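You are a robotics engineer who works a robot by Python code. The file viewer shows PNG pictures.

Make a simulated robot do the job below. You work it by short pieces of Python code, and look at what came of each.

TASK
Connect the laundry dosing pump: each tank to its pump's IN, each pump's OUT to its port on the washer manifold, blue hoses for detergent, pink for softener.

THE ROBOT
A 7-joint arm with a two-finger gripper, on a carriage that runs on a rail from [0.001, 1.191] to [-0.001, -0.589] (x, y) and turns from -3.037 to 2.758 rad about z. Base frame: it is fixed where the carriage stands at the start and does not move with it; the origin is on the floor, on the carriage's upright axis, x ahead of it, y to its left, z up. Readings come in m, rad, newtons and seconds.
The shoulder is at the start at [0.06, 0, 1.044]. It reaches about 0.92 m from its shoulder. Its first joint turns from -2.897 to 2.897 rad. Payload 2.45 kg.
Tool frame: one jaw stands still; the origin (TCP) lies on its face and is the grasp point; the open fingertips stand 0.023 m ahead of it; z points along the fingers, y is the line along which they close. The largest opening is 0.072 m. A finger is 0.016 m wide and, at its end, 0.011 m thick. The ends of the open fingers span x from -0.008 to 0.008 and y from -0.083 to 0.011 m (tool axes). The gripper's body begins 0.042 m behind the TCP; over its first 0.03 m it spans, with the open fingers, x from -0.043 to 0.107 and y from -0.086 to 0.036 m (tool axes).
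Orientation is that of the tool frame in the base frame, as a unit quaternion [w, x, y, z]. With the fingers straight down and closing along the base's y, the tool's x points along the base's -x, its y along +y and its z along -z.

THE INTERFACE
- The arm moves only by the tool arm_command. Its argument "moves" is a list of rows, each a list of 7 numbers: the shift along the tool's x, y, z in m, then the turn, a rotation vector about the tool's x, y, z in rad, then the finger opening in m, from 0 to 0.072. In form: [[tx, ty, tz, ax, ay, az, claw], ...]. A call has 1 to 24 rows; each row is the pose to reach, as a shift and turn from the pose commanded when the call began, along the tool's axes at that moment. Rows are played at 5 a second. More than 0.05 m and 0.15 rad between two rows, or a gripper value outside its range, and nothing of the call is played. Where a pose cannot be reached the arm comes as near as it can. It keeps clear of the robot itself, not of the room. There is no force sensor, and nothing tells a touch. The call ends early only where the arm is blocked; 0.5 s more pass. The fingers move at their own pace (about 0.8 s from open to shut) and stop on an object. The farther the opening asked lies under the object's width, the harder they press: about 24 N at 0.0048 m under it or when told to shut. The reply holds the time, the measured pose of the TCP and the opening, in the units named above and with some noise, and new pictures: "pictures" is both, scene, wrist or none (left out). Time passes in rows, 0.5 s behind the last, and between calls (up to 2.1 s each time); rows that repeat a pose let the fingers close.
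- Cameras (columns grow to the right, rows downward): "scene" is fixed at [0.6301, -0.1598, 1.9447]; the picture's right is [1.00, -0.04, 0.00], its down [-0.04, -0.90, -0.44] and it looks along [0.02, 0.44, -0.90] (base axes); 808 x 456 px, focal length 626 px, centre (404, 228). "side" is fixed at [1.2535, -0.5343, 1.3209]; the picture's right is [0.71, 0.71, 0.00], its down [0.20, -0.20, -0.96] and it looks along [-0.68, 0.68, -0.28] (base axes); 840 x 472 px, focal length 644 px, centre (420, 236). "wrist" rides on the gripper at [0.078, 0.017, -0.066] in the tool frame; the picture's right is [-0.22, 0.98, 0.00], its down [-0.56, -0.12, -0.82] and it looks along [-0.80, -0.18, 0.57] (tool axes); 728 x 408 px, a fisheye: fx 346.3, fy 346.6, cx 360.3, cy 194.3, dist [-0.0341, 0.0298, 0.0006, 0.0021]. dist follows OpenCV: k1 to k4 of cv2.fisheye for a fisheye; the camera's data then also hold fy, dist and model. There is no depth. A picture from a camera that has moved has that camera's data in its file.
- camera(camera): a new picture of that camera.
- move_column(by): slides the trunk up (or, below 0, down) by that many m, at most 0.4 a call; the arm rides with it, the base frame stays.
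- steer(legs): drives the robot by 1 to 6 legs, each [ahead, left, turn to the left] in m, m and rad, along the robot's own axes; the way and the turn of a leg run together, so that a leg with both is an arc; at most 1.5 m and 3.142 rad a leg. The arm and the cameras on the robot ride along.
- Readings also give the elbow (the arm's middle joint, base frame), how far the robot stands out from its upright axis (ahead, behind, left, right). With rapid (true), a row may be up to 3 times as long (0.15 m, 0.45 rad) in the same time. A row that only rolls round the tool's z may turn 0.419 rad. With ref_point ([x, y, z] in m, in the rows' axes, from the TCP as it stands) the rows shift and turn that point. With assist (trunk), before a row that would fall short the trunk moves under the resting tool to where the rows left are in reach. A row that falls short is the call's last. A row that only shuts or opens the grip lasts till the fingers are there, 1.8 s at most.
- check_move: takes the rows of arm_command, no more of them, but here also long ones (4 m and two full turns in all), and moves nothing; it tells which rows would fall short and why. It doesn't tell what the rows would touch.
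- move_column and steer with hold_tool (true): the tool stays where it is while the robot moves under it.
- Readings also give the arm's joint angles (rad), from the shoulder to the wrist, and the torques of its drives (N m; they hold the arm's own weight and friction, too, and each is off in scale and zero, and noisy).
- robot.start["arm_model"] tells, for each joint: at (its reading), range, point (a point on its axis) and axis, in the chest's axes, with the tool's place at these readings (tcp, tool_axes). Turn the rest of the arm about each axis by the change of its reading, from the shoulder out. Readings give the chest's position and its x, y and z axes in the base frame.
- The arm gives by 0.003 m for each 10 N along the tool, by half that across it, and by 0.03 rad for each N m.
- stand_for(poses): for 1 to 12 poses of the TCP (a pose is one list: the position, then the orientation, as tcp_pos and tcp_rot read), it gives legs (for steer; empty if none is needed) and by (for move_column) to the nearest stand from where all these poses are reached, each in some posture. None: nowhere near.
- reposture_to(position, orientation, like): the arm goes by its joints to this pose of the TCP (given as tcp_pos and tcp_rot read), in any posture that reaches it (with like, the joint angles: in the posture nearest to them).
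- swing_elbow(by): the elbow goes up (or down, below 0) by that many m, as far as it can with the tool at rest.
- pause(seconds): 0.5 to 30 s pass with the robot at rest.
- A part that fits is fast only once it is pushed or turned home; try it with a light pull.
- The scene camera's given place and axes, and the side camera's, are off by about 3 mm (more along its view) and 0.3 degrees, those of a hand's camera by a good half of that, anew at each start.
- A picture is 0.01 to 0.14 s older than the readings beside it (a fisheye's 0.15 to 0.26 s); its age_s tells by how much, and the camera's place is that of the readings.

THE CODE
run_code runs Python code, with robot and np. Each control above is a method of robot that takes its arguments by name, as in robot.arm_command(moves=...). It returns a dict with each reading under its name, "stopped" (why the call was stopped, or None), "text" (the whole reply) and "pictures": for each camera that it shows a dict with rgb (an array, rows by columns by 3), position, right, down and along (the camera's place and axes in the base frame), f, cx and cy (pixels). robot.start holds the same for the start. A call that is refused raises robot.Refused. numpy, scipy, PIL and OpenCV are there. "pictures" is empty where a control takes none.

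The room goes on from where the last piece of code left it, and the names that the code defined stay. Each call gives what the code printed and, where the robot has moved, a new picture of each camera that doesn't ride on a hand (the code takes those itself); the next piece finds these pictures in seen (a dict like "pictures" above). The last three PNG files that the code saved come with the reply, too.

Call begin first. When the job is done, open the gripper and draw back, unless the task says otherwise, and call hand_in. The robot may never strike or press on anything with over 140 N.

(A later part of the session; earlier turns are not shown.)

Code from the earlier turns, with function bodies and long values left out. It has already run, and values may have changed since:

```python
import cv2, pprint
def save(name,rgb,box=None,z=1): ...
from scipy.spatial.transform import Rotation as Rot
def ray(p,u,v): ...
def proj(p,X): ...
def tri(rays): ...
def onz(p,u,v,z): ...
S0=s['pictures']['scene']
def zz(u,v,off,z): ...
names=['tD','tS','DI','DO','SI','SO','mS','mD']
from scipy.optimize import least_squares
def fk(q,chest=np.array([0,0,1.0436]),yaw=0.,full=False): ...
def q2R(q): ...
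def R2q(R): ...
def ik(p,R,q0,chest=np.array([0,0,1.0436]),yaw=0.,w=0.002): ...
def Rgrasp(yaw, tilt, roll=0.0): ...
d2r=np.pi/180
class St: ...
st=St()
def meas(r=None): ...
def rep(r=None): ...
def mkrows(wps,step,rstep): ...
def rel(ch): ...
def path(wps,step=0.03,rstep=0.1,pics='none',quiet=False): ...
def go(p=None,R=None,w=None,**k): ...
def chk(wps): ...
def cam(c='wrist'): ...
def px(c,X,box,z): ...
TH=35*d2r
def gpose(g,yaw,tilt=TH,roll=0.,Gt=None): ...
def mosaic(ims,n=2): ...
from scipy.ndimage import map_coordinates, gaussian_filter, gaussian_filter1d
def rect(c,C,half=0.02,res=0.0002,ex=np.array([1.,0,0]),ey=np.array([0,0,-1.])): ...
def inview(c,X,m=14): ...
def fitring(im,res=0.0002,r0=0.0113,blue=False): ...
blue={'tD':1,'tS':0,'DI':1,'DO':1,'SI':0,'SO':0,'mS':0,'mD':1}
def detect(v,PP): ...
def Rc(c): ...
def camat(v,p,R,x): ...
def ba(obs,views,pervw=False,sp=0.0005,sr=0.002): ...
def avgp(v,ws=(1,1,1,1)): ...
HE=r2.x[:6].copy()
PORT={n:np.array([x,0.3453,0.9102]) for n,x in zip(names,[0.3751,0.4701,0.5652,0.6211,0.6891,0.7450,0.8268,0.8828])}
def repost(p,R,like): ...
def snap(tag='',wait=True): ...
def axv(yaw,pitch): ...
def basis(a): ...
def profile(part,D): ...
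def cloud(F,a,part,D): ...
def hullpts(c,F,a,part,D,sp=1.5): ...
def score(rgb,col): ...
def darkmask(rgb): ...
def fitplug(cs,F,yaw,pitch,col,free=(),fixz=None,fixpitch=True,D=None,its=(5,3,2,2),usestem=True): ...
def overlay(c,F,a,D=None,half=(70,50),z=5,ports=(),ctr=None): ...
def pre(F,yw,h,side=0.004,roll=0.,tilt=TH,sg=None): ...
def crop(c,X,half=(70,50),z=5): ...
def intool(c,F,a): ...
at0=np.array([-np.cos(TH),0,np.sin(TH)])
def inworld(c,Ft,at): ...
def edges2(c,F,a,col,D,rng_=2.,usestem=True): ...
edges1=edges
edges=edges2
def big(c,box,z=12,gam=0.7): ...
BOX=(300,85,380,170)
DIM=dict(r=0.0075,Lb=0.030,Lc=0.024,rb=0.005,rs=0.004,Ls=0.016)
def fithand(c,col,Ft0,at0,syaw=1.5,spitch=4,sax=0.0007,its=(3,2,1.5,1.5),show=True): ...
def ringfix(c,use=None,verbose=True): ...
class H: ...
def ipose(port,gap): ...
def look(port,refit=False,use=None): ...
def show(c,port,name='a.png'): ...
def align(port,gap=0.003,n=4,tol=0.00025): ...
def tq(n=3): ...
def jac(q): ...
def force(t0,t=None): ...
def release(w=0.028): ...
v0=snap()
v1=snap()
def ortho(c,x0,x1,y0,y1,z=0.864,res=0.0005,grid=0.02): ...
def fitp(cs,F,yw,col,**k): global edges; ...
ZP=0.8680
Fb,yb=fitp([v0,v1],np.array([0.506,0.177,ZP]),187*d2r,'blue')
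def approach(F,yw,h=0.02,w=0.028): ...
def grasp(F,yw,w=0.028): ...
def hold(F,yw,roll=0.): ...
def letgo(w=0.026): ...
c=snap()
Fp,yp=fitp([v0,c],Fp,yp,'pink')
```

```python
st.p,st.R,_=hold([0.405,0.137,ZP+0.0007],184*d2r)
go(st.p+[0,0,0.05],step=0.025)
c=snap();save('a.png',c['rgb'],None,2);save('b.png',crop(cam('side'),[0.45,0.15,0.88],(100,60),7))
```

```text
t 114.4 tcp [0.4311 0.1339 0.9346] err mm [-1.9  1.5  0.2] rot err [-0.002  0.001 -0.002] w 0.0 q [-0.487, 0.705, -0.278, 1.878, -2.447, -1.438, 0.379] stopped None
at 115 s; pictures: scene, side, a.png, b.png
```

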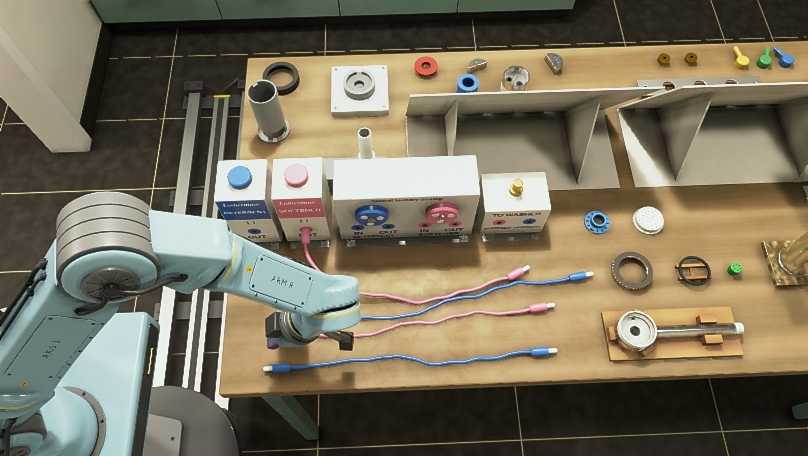

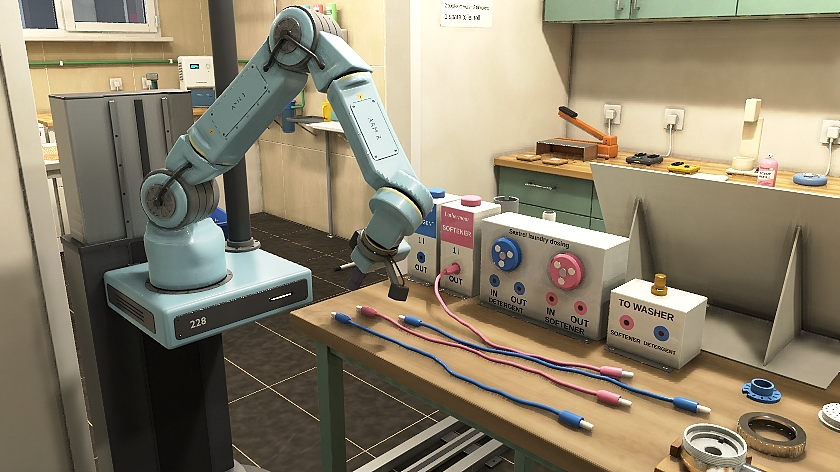

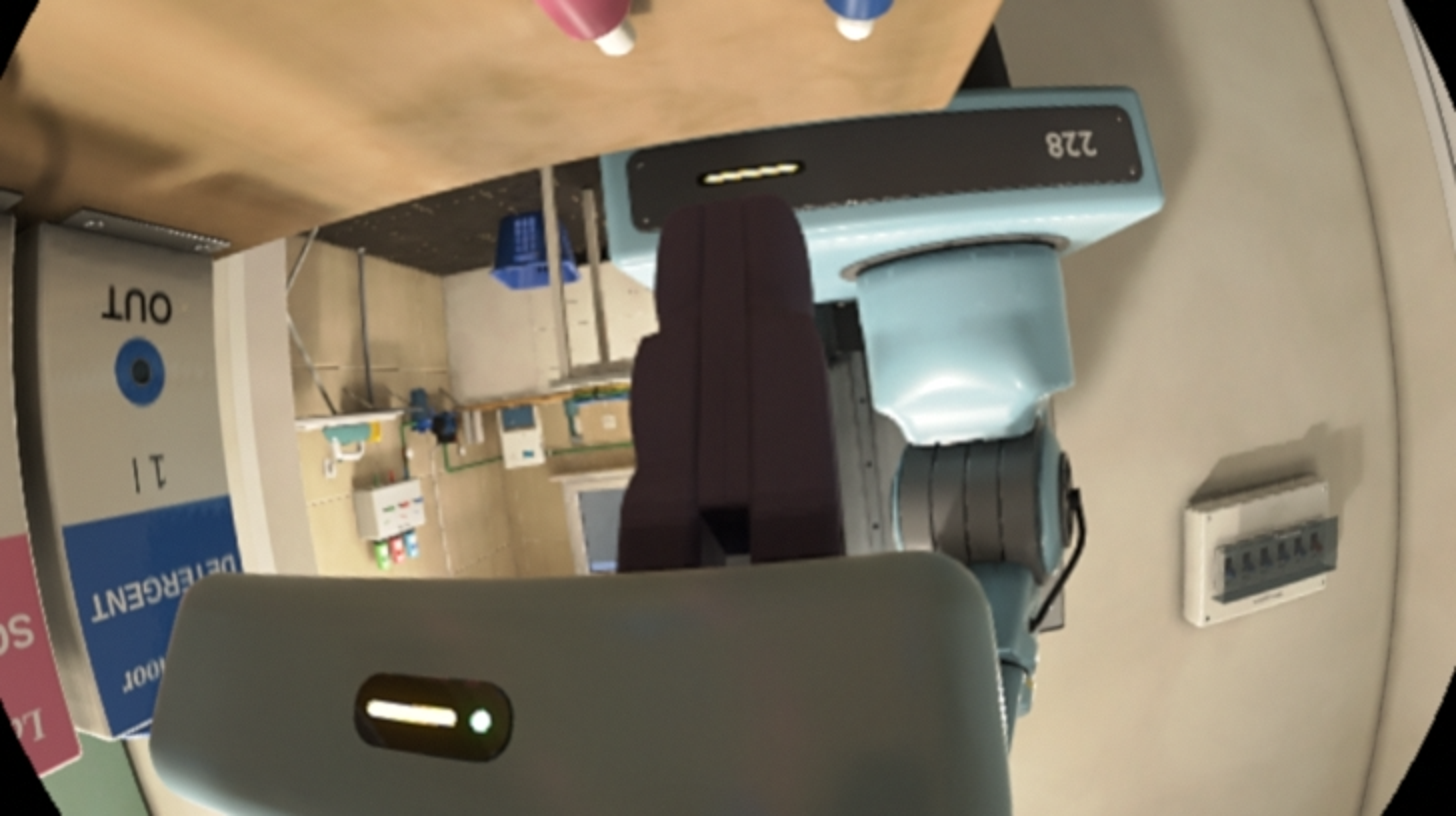

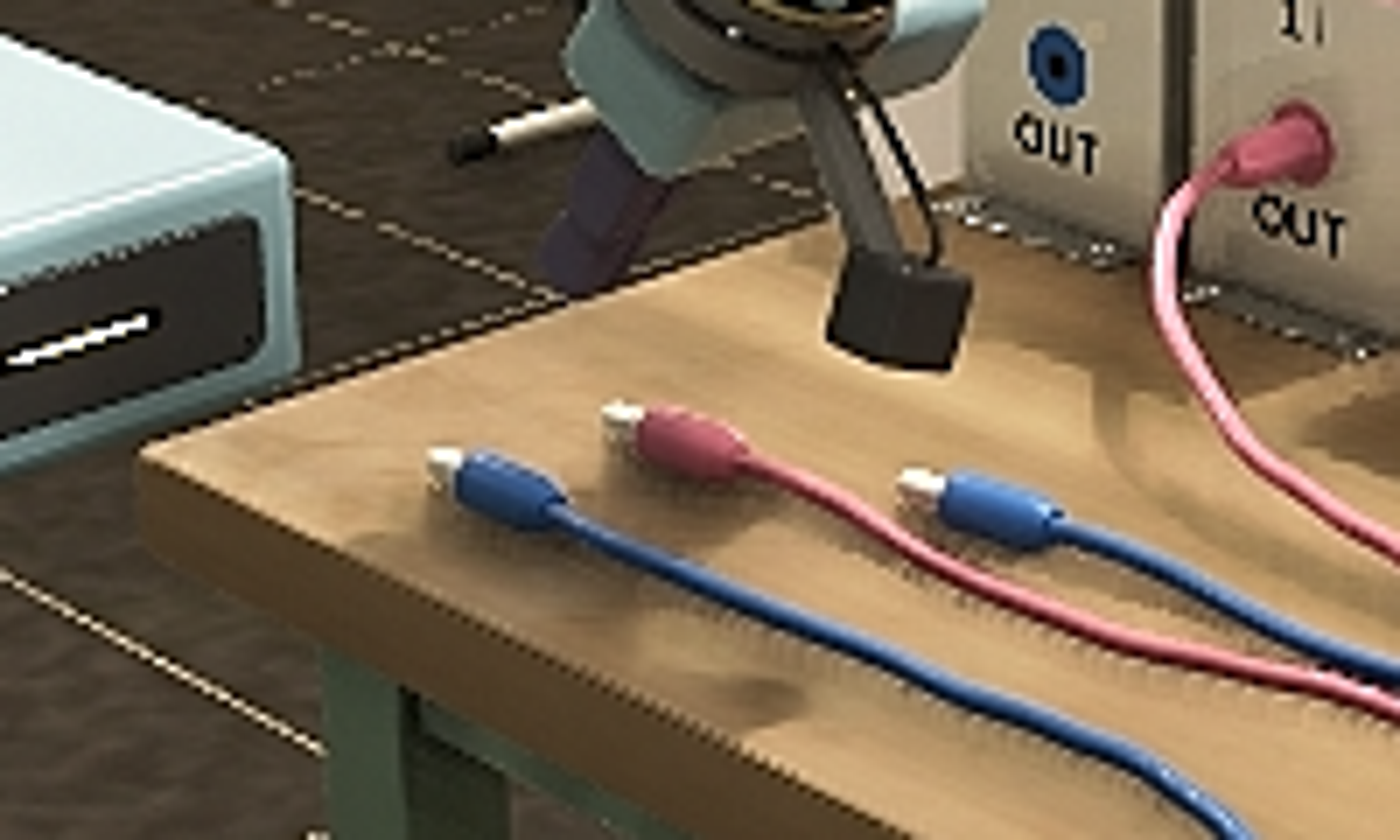

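```python
go(*gpose([0.515,0.15,0.92],120*d2r,5*d2r),0.06)
v0=snap()
go(*gpose([0.535,0.165,0.915],186*d2r,15*d2r))
v1=snap()
Fb,yb=fitp([v0,v1],Fb,yb,'blue')
save('a.png',mosaic([overlay(v0,Fb,axv(yb,0)),overlay(v1,Fb,axv(yb,0))]))
save('b.png',np.hstack([ortho(v0,0.38,0.60,0.08,0.26,0.863,0.0003),ortho(v1,0.38,0.60,0.08,0.26,0.863,0.0003)]))
save('c.png',mosaic([v0['rgb'],v1['rgb']]))
```

```text
t 117.9 tcp [0.5084 0.1452 0.9387] err mm [-1.   0.4 -0.9] rot err [ 0.     0.    -0.004] w 0.0597 q [-0.672, 0.648, -0.539, 1.937, -2.311, -0.874, 1.031] stopped None
t 121.2 tcp [0.5404 0.1579 0.9333] err mm [-0.5 -0.2 -0.7] rot err [ 0.001 -0.001 -0.002] w 0.0597 q [-0.508, 0.763, -0.318, 1.646, -2.506, -1.229, 0.297] stopped None
F [0.5071 0.1762 0.868 ] yaw 187.7 pitch -0.0 {} n [86, 54] mad 0.23
F [0.5069 0.1762 0.868 ] yaw 187.9 pitch -0.0 {} n [90, 52] mad 0.13
at 122 s; pictures: scene, side, a.png, b.png, c.png
```

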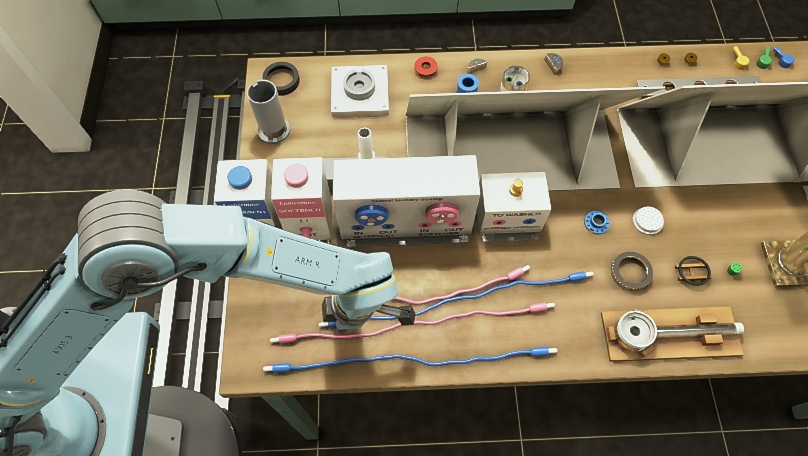

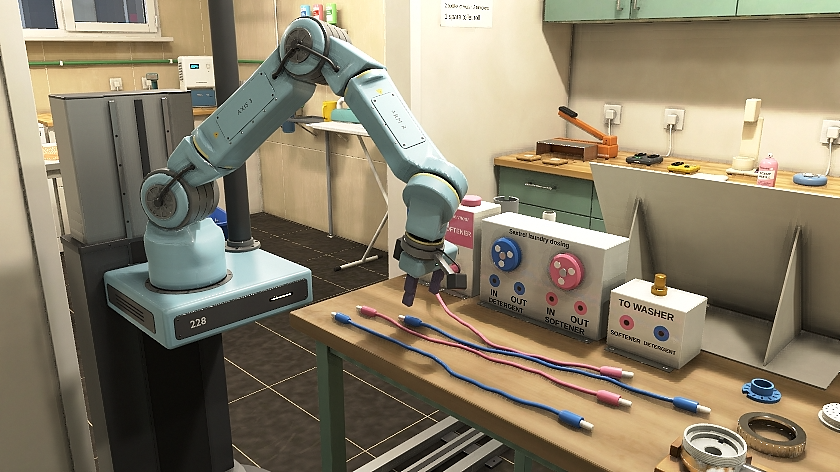

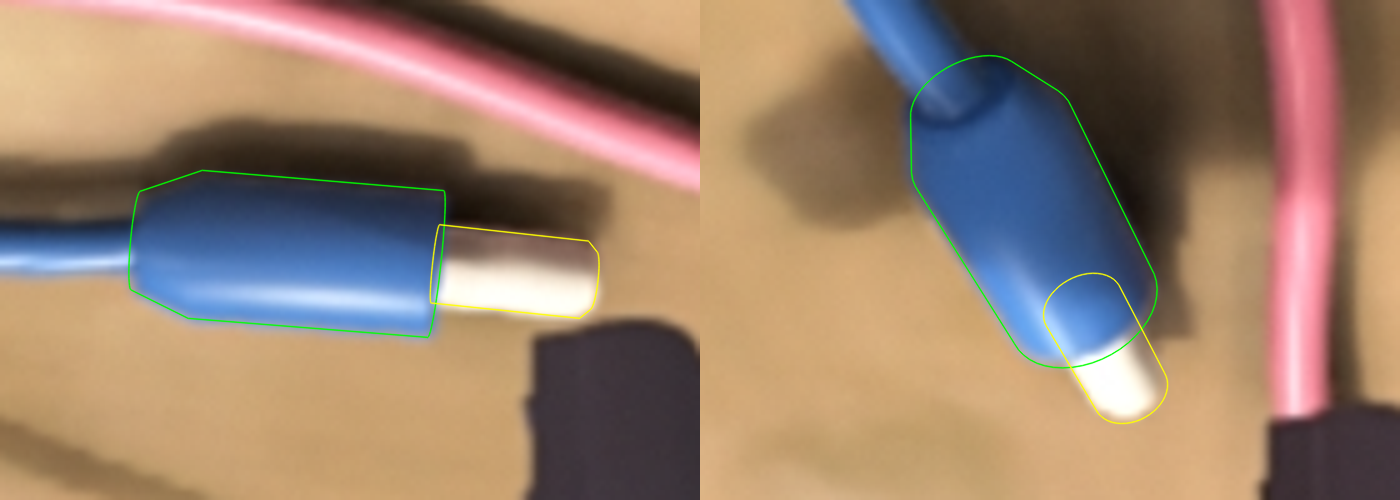

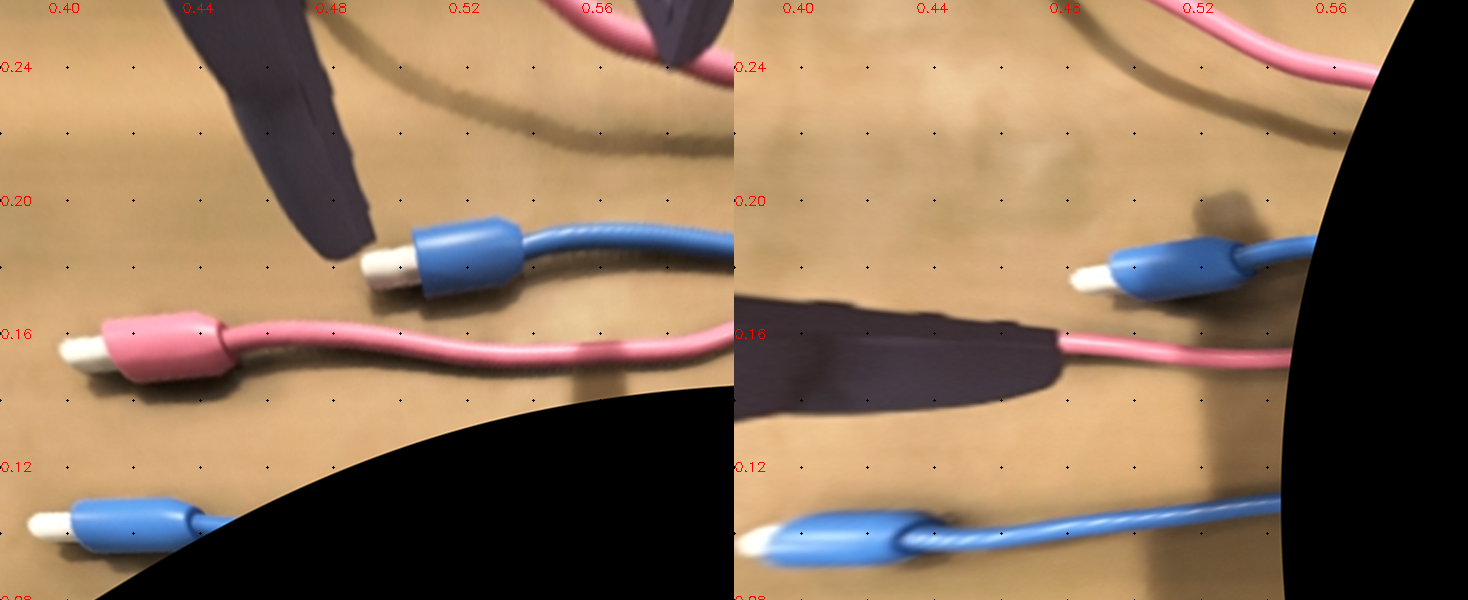

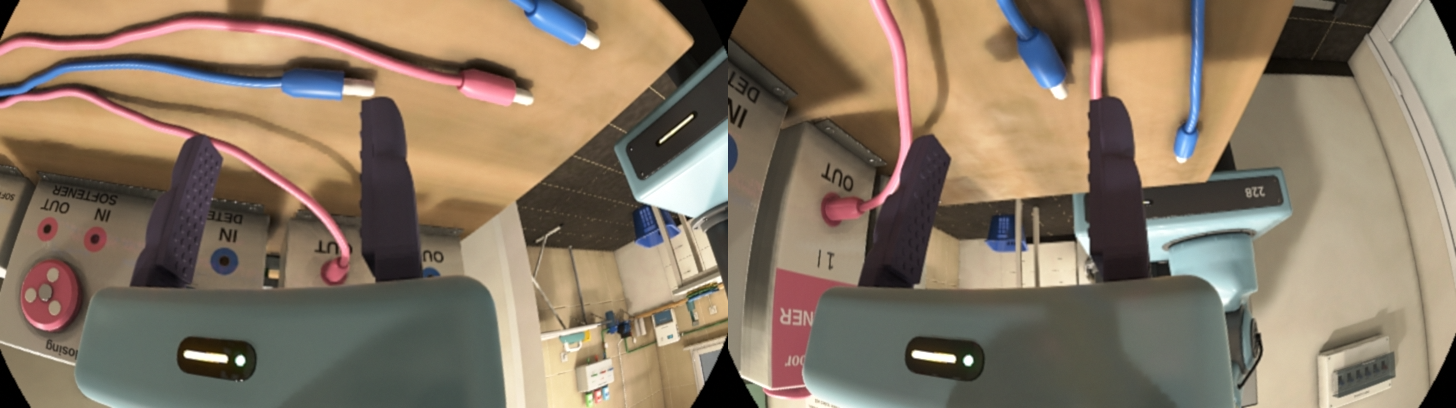

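```python
approach(Fb,yb)
c=snap();F1,y1=fitp([c],Fb,yb,'blue')
im0=overlay(c,Fb,axv(yb,0))
H.col='blue'
grasp(Fb,yb)
c1=snap();print(st.last['width'])
go(st.p+[0,0,0.025],step=0.008)
c2=snap();print(st.last['width'])
Ft,at,im=fithand(c2,'blue',H.Ft,H.at)
save('a.png',np.hstack([big(c1,BOX,9),im]));save('b.png',im0)
```

```text
F [0.5062 0.1769 0.868 ] yaw 187.6 pitch -0.0 {} n [33] mad 0.0
F [0.5064 0.1769 0.868 ] yaw 188.0 pitch -0.0 {} n [33] mad 0.0
pose err [-0.1  0.2 -0.2]
in tool F [-14.    -7.9   29.17] axis [-0.8203 -0.0016  0.5719] tilt 34.9 G [ 0.   -7.87 19.4 ]
t 127.7 tcp [0.5372 0.1717 0.8848] err mm [ 1.1 -0.5  0.7] rot err [-0.004 -0.004  0.001] w 0.0138 q [-0.445, 0.988, -0.23, 1.405, -2.381, -1.665, 0.49] stopped None
0.0138
t 129.4 tcp [0.5354 0.1721 0.909 ] err mm [-0.7 -0.1 -0.1] rot err [-0.003 -0.004  0.003] w 0.0138 q [-0.447, 0.944, -0.234, 1.407, -2.367, -1.716, 0.52] stopped None
0.0138
hand: G [ 0.   -6.29 19.51] F [-14.03  -6.17  29.58] tip(canon) [  6.07  44.46 -16.38] dyaw 0.4 pitch -0.7 n 114 mad 0.19
at 130 s; pictures: scene, side, a.png, b.png
```

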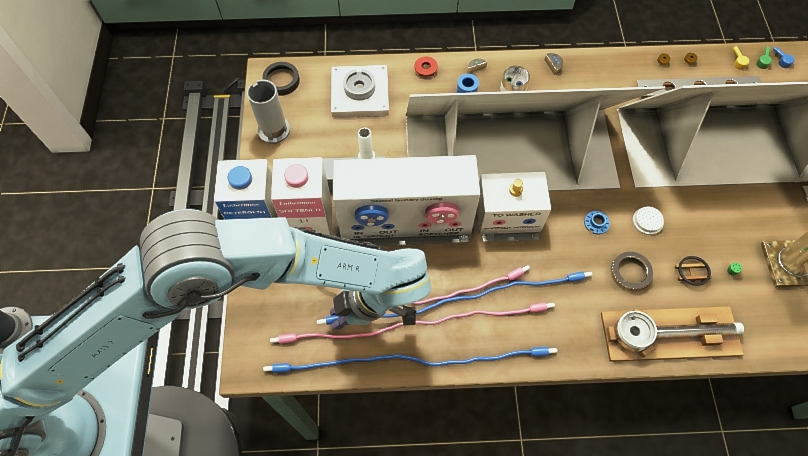

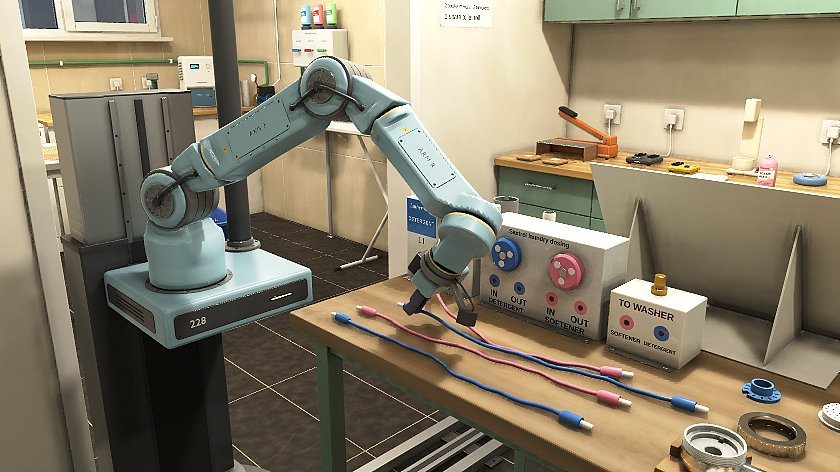

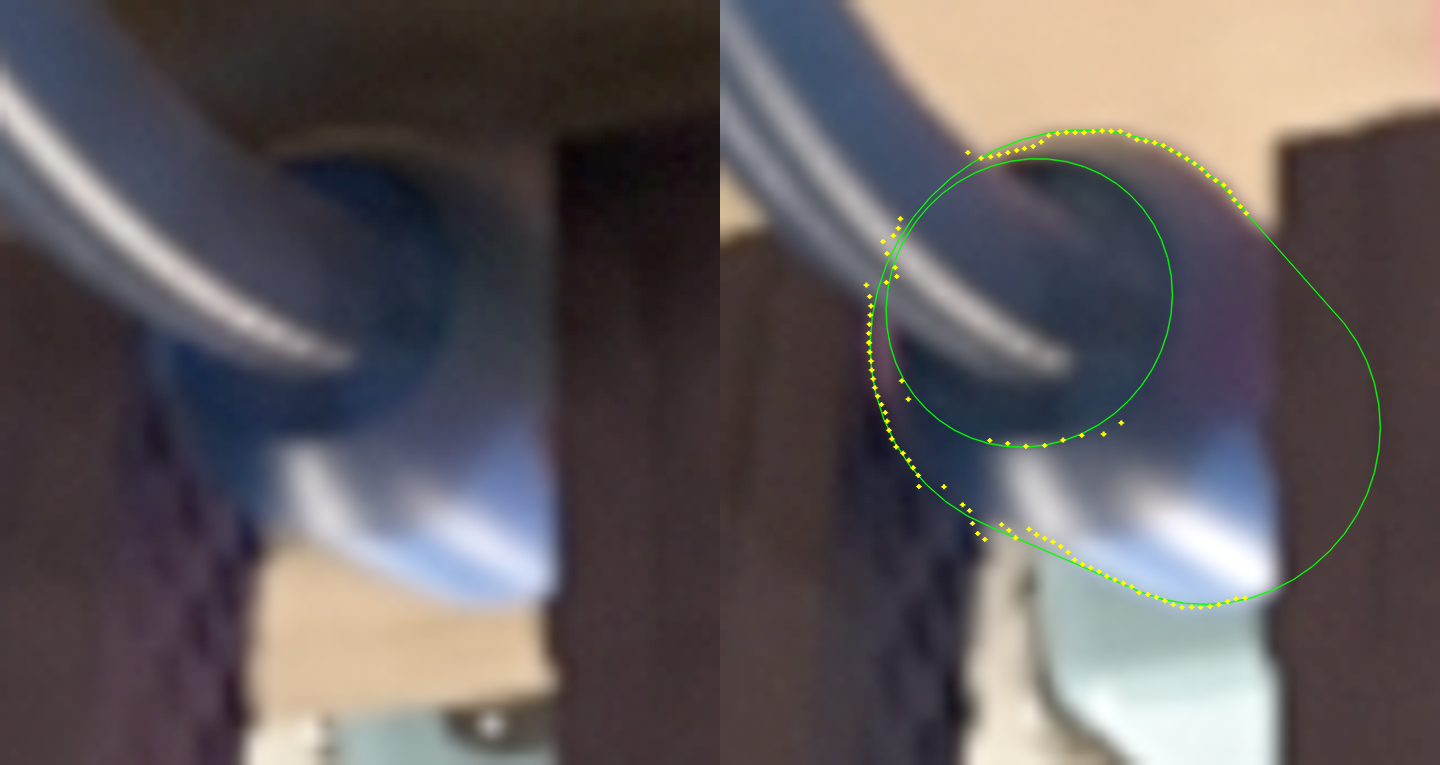

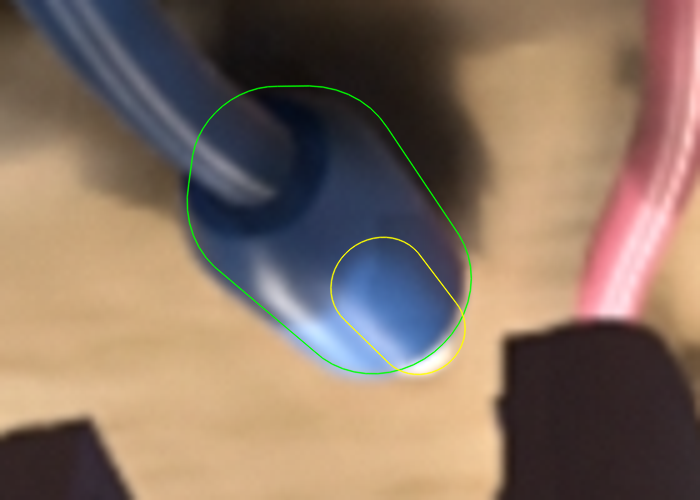

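```python
def held():
    if st.last['width']<0.011: raise RuntimeError('grip lost %s'%st.last['width'])
def carry(wps,step=0.01,rstep=0.07):
    for w in wps:
        path([w],step=step,rstep=rstep,quiet=True);print('  at',np.array(st.last['tcp_pos']),'w',st.last['width'],'q',st.last['joint angles']);held()
H.Ft,H.at=Ft,at
wp=[hold([0.46,0.18,0.90],184*d2r),hold([0.40,0.20,0.905],170*d2r),hold([0.372,0.245,0.912],130*d2r),hold([0.375,0.285,0.912],90*d2r)]
chk(wp);carry(wp)
c,e=look('tD');show(c,'tD')
```

```text
every row is in reach
  at [0.4877 0.1759 0.916 ] w 0.0132 q [-0.49, 0.846, -0.248, 1.616, -2.367, -1.578, 0.492]
  at [0.4256 0.1897 0.9219] w 0.0132 q [-0.518, 0.726, -0.232, 1.871, -2.297, -1.386, 0.559]
  at [0.3842 0.2182 0.9291] w 0.0135 q [-0.51, 0.595, -0.215, 2.162, -1.932, -1.066, 0.707]
  at [0.3703 0.2551 0.9292] w 0.0135 q [-0.552, 0.503, -0.113, 2.396, -1.302, -0.693, 0.627]
rings [('DI', [-1.3, 0.2])]
pose fix [ 0.44 -0.51 -0.1  -0.07  0.05 -0.56]
hand: G [ 0.   -6.46 19.76] F [-15.15  -6.23  30.36] tip(canon) [  6.04  45.83 -16.17] dyaw 0.7 pitch 0.0 n 110 mad 0.13
tip-port mm [  0.19 -45.21   1.88] refit [  0.16 -43.85   2.09] axis [-0.004  1.    -0.012] lag [ 0.3 -0.9  0.3] tq [0.73, -18.32, -0.06, -2.66, 0.01, -0.41, 0.04]
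at 138 s; pictures: scene, side, a.png
```

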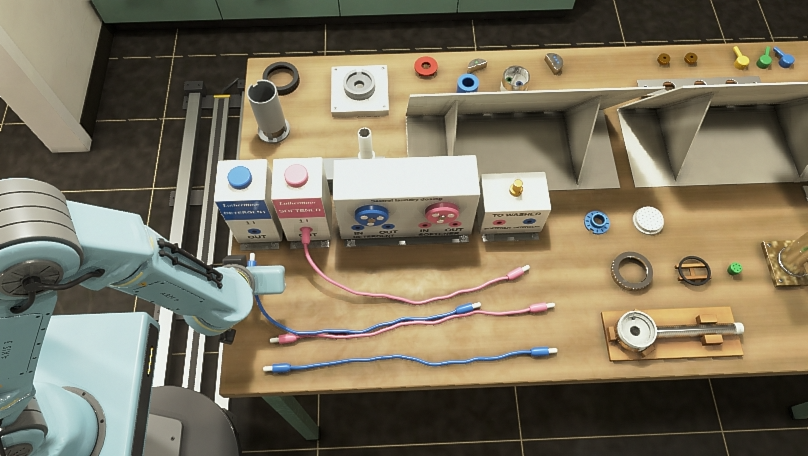

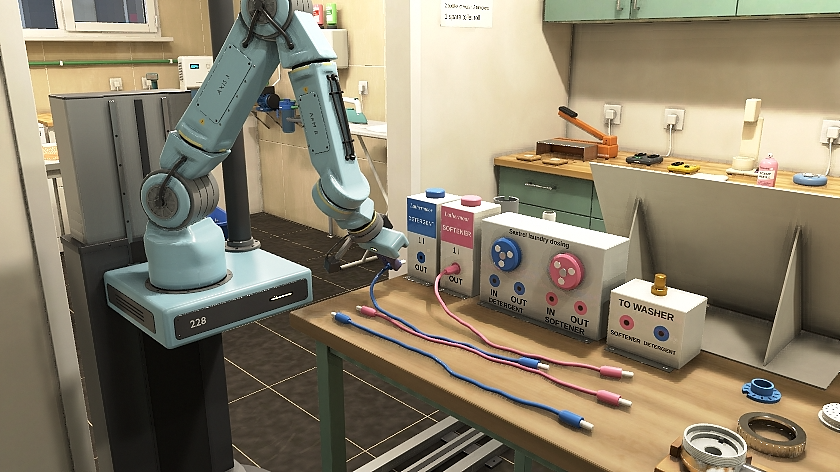

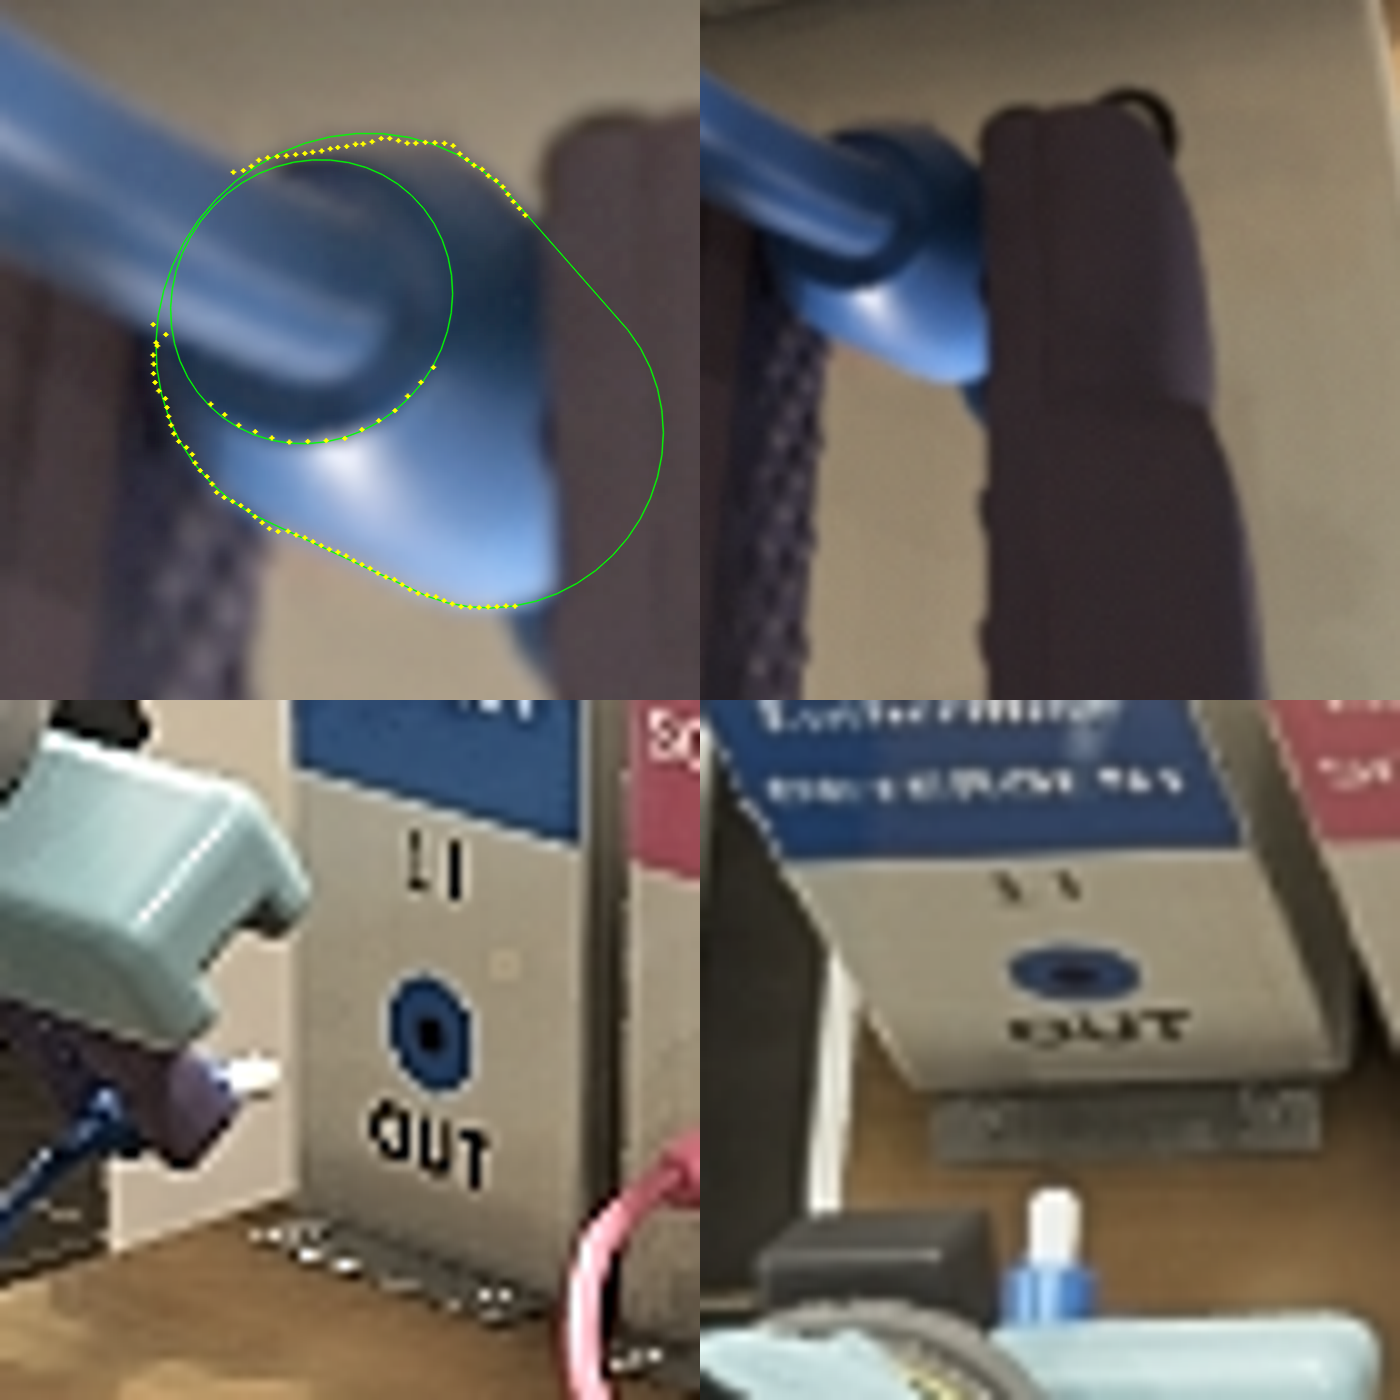

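```python
def ringfix(c,use=None,verbose=True):
    p,R=c['pose'];f_=c['rgb'].astype(float);g_=gaussian_filter(f_,(.6,.6,0));e=np.zeros(6)
    A=np.linspace(0,2*np.pi,72,endpoint=False);U=np.c_[np.cos(A),0*A,np.sin(A)]
    kc=camat(c,p,R,HE);polyh=hullpts(kc,p+R@H.Ft,R@H.at,'body',DIM)[1].astype(np.float32) if c['w']<0.016 else None
    def col(u): return g_[int(u[1]+.5),int(u[0]+.5)]
    for rg in (4,2):
        k=camat(c,p+e[:3],Rot.from_rotvec(e[3:]).as_matrix()@R,HE);E=[]
        for n in (use or names):
            if np.linalg.norm(PORT[n]-k['position'])>0.28: continue
            X=PORT[n]+0.012*U;uv=proj(k,X);tg=np.roll(uv,-1,0)-np.roll(uv,1,0);cen=proj(k,PORT[n])
            for Xi,u,t in zip(X,uv,tg):
                if not(12<u[0]<715 and 12<u[1]<275): continue
                if polyh is not None and cv2.pointPolygonTest(polyh,(float(u[0]),float(u[1])),True)>-4: continue
                nn=np.array([t[1],-t[0]])/np.linalg.norm(t);nn*=np.sign(nn@(u-cen))
                ts=np.arange(-rg-1,rg+1.01,0.125)
                g=np.sqrt(sum(gaussian_filter1d(map_coordinates(f_[...,j],[u[1]+ts*nn[1],u[0]+ts*nn[0]],order=1),6,order=1)**2 for j in range(3)))*8;j=g.argmax()
                if not(6<j<len(ts)-7 and g[j]>6): continue
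                x=u+ts[j]*nn;ci,co=col(x-2.5*nn),col(x+3*nn)
                okin=(ci[2]-ci[0]>0.25*ci[2] and ci[2]>ci[1]) if blue[n] else (ci[0]-ci[1]>0.33*ci[0])
                okout=co[1]>55 and co[0]-co[1]<0.22*co[0] and co[1]>co[2]+2
                if okin and okout: E.append((n,Xi,nn,x))
        if not E: print('no rings');return p,R
        Xs=np.array([x[1] for x in E]);Ns=np.array([x[2] for x in E]);us=np.array([x[3] for x in E])
        def f(e):
            k=camat(c,p+e[:3],Rot.from_rotvec(e[3:]).as_matrix()@R,HE)
            return np.r_[((proj(k,Xs)-us)*Ns).sum(1),np.repeat(e[:3]/0.0006,4)*.4,np.repeat(e[3:]/0.0012,4)*.4]
        r=least_squares(f,e,x_scale=1e-3,loss='soft_l1',f_scale=0.5);e=r.x
    if verbose: print('rings',{n:sum(x[0]==n for x in E) for n in names if any(x[0]==n for x in E)},'fix',(e*1e3).round(2),'mad',np.median(abs(r.fun)).round(2))
    return p+e[:3],Rot.from_rotvec(e[3:]).as_matrix()@R
H.Ft,H.at=(H.Ft+c['fit'][0])/2,(H.at+c['fit'][1])/2
go(*ipose('tD',0.012),step=0.01,quiet=True);held();c,e=look('tD')
go(*ipose('tD',0.003),step=0.003,quiet=True);held();c,e=look('tD');show(c,'tD')
```

```text
rings {'tD': 11, 'tS': 57, 'DI': 72} fix [ 0.72 -0.54 -0.36 -0.1  -0.02 -0.65] mad 0.12
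hand: G [ 0.   -6.29 19.67] F [-14.83  -5.99  30.01] tip(canon) [  5.73  45.35 -16.04] dyaw 0.9 pitch 0.1 n 104 mad 0.14
tip-port mm [ -0.38 -13.06  -0.93] refit [ -0.7  -12.85  -0.69] axis [0.001 1.    0.002] lag [-0.4 -1.1 -1. ] tq [0.54, -19.63, 0.62, -2.84, 0.02, -0.42, 0.01]
rings {'tD': 13, 'tS': 57, 'DI': 72} fix [ 0.07  0.03 -0.62 -0.07  0.03 -0.18] mad 0.05
hand: G [ 0.   -6.33 19.65] F [-14.67  -6.16  29.92] tip(canon) [  6.01  45.18 -16.08] dyaw 0.5 pitch 0.0 n 112 mad 0.18
tip-port mm [-0.28 -4.09 -1.13] refit [-0.32 -4.06 -0.94] axis [0.001 1.    0.002] lag [-0.3 -1.1 -1.2] tq [0.91, -19.94, 0.2, -2.64, 0.01, -0.36, 0.03]
at 142 s; pictures: scene, side, a.png
```

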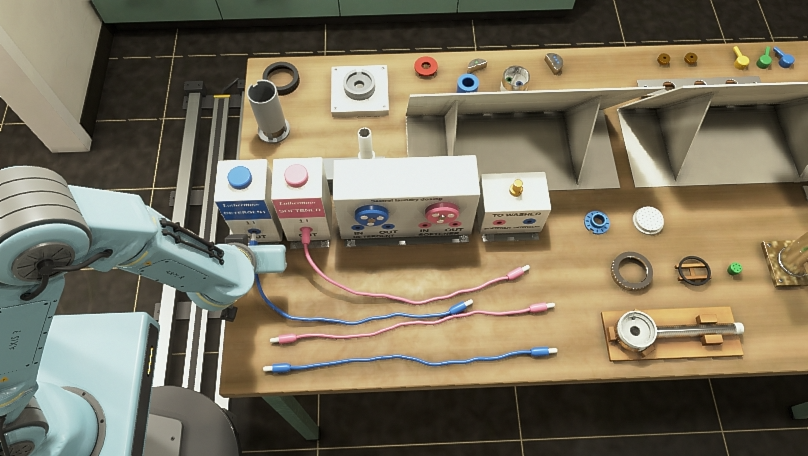

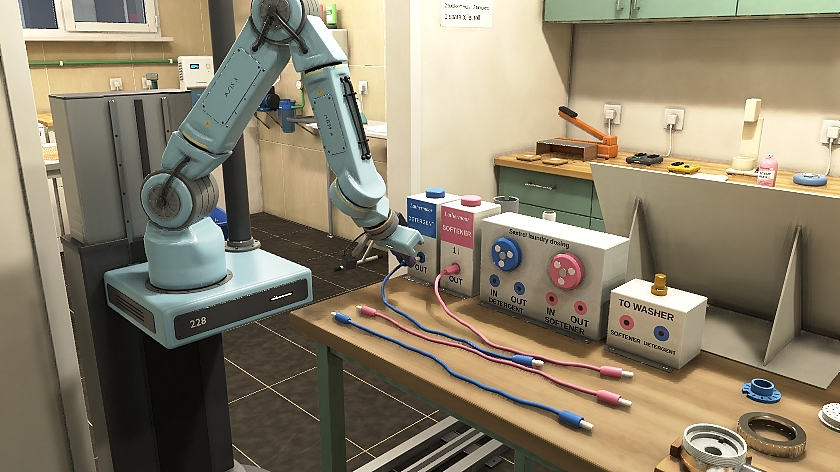

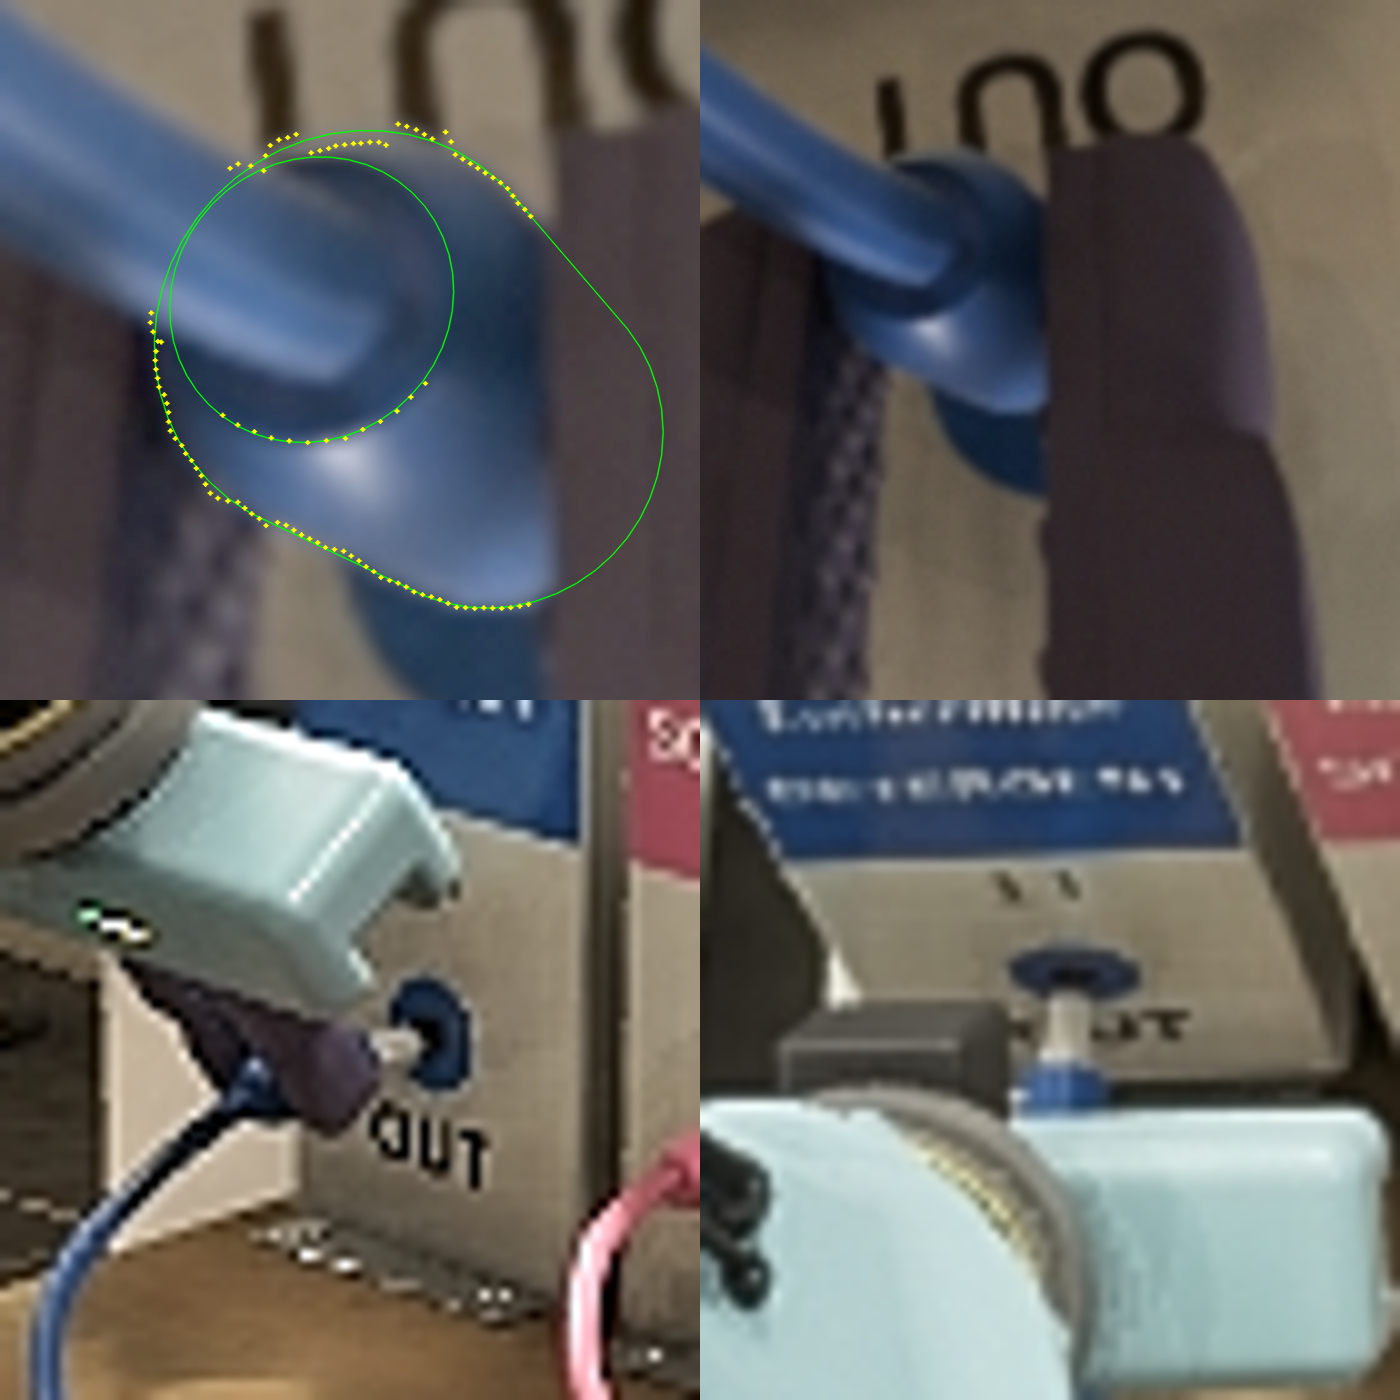

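```python
import io,contextlib
def qlook(port):
    b=io.StringIO()
    with contextlib.redirect_stdout(b): c,e=look(port)
    p,R=c['fixed'];Ft,at=c['fit'];e2=p+R@(Ft+at*.016)-PORT[port]
    return c,e,e2
def line(tag,c,e,e2,f=None):
    print(tag,'tip',(e*1e3).round(2),'refit',(e2*1e3).round(2),'ax',(c['fixed'][1]@c['fit'][1])[[0,2]].round(3),'w',st.last['width'],'' if f is None else 'F %s'%f.round(1))
def fine(port,e):
    for i,gap in enumerate([0.002,0.0015,0.001,0.001,0.001]):
        H.corr-=np.array([e[0],0,e[2]])*0.55
        go(*ipose(port,gap),step=0.002,quiet=True);held();c,e,e2=qlook(port);line('gap %.1f'%(gap*1e3),c,e,e2);e=(e+e2)/2
        if np.hypot(e[0],e[2])<0.0006: break
    return c,e
def push(port):
    t0=tq(2)
    go(*ipose(port,-0.005),step=0.001,quiet=True);held();c,e,e2=qlook(port);f=force(t0);line('d 5',c,e,e2,f)
    if e[1]<0.0025: print('NOT ENTERED');go(*ipose(port,0.003),step=0.002);return c,False
    ok=False
    for d in [0.010,0.014,0.018,0.020,0.022,0.024,0.026,0.028]:
        go(*ipose(port,-d),step=0.001,quiet=True);held();c,e,e2=qlook(port);f=force(t0);line('d %d'%round(d*1e3),c,e,e2,f)
        if e[1]>0.015 and d-e[1]>0.0055: ok=True;break
        if np.linalg.norm(f)>32: break
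    dd=e[1]
    for d in [dd,dd-0.0025,dd]:
        go(*ipose(port,-d),step=0.0015,quiet=True);held();c,e,e2=qlook(port);f=force(t0);line('d %.1f'%(d*1e3),c,e,e2,f)
    return c,ok
c,e=fine('tD',e)
c,ok=push('tD');print(ok);show(c,'tD')
```

```text
gap 2.0 tip [ 0.87 -2.01 -1.24] refit [ 0.86 -1.9  -1.04] ax [0.002 0.008] w 0.0135 
gap 1.5 tip [-0.13 -1.86 -0.3 ] refit [-0.18 -1.84 -0.09] ax [0.002 0.008] w 0.0135 
d 5 tip [-0.04  3.98  0.32] refit [0.5  4.02 0.39] ax [0.016 0.008] w 0.0135 F [-2.1  2.2 -0.4]
d 10 tip [0.08 8.49 0.25] refit [0.16 8.56 0.1 ] ax [ 0.004 -0.009] w 0.0135 F [-0.3  4.2 -1. ]
d 14 tip [ 0.08 11.5   0.18] refit [ 0.11 11.67  0.04] ax [ 0.005 -0.012] w 0.0135 F [ 1.2  9.2 -1.8]
d 18 tip [ 0.17 12.84  0.18] refit [ 0.16 13.    0.04] ax [ 0.005 -0.014] w 0.0135 F [ 2.4 14.8 -2.5]
d 20 tip [ 0.05 16.56  0.13] refit [ 0.17 16.56  0.  ] ax [ 0.009 -0.013] w 0.0135 F [-0.2 11.1  0.3]
d 22 tip [ 0.21 16.74  0.21] refit [ 0.21 16.83  0.01] ax [ 0.009 -0.016] w 0.0132 F [ 2.5 14.2  1.2]
d 24 tip [ 0.35 16.9   0.14] refit [ 0.38 17.11 -0.05] ax [ 0.012 -0.014] w 0.0132 F [ 2.4 19.9 -2.2]
d 16.9 tip [ 0.15 16.8   0.24] refit [ 0.05 16.85  0.09] ax [ 0.002 -0.006] w 0.0132 F [ 0.4  4.  -1.2]
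d 14.4 tip [ 0.19 16.9   0.29] refit [ 0.23 17.    0.09] ax [ 0.004 -0.004] w 0.0132 F [-1.3 -5.   2.9]
d 16.9 tip [ 0.3  17.    0.23] refit [ 0.33 17.1   0.05] ax [ 0.004 -0.006] w 0.0132 F [0.5 0.3 3.3]
True
at 158 s; pictures: scene, side, a.png
```

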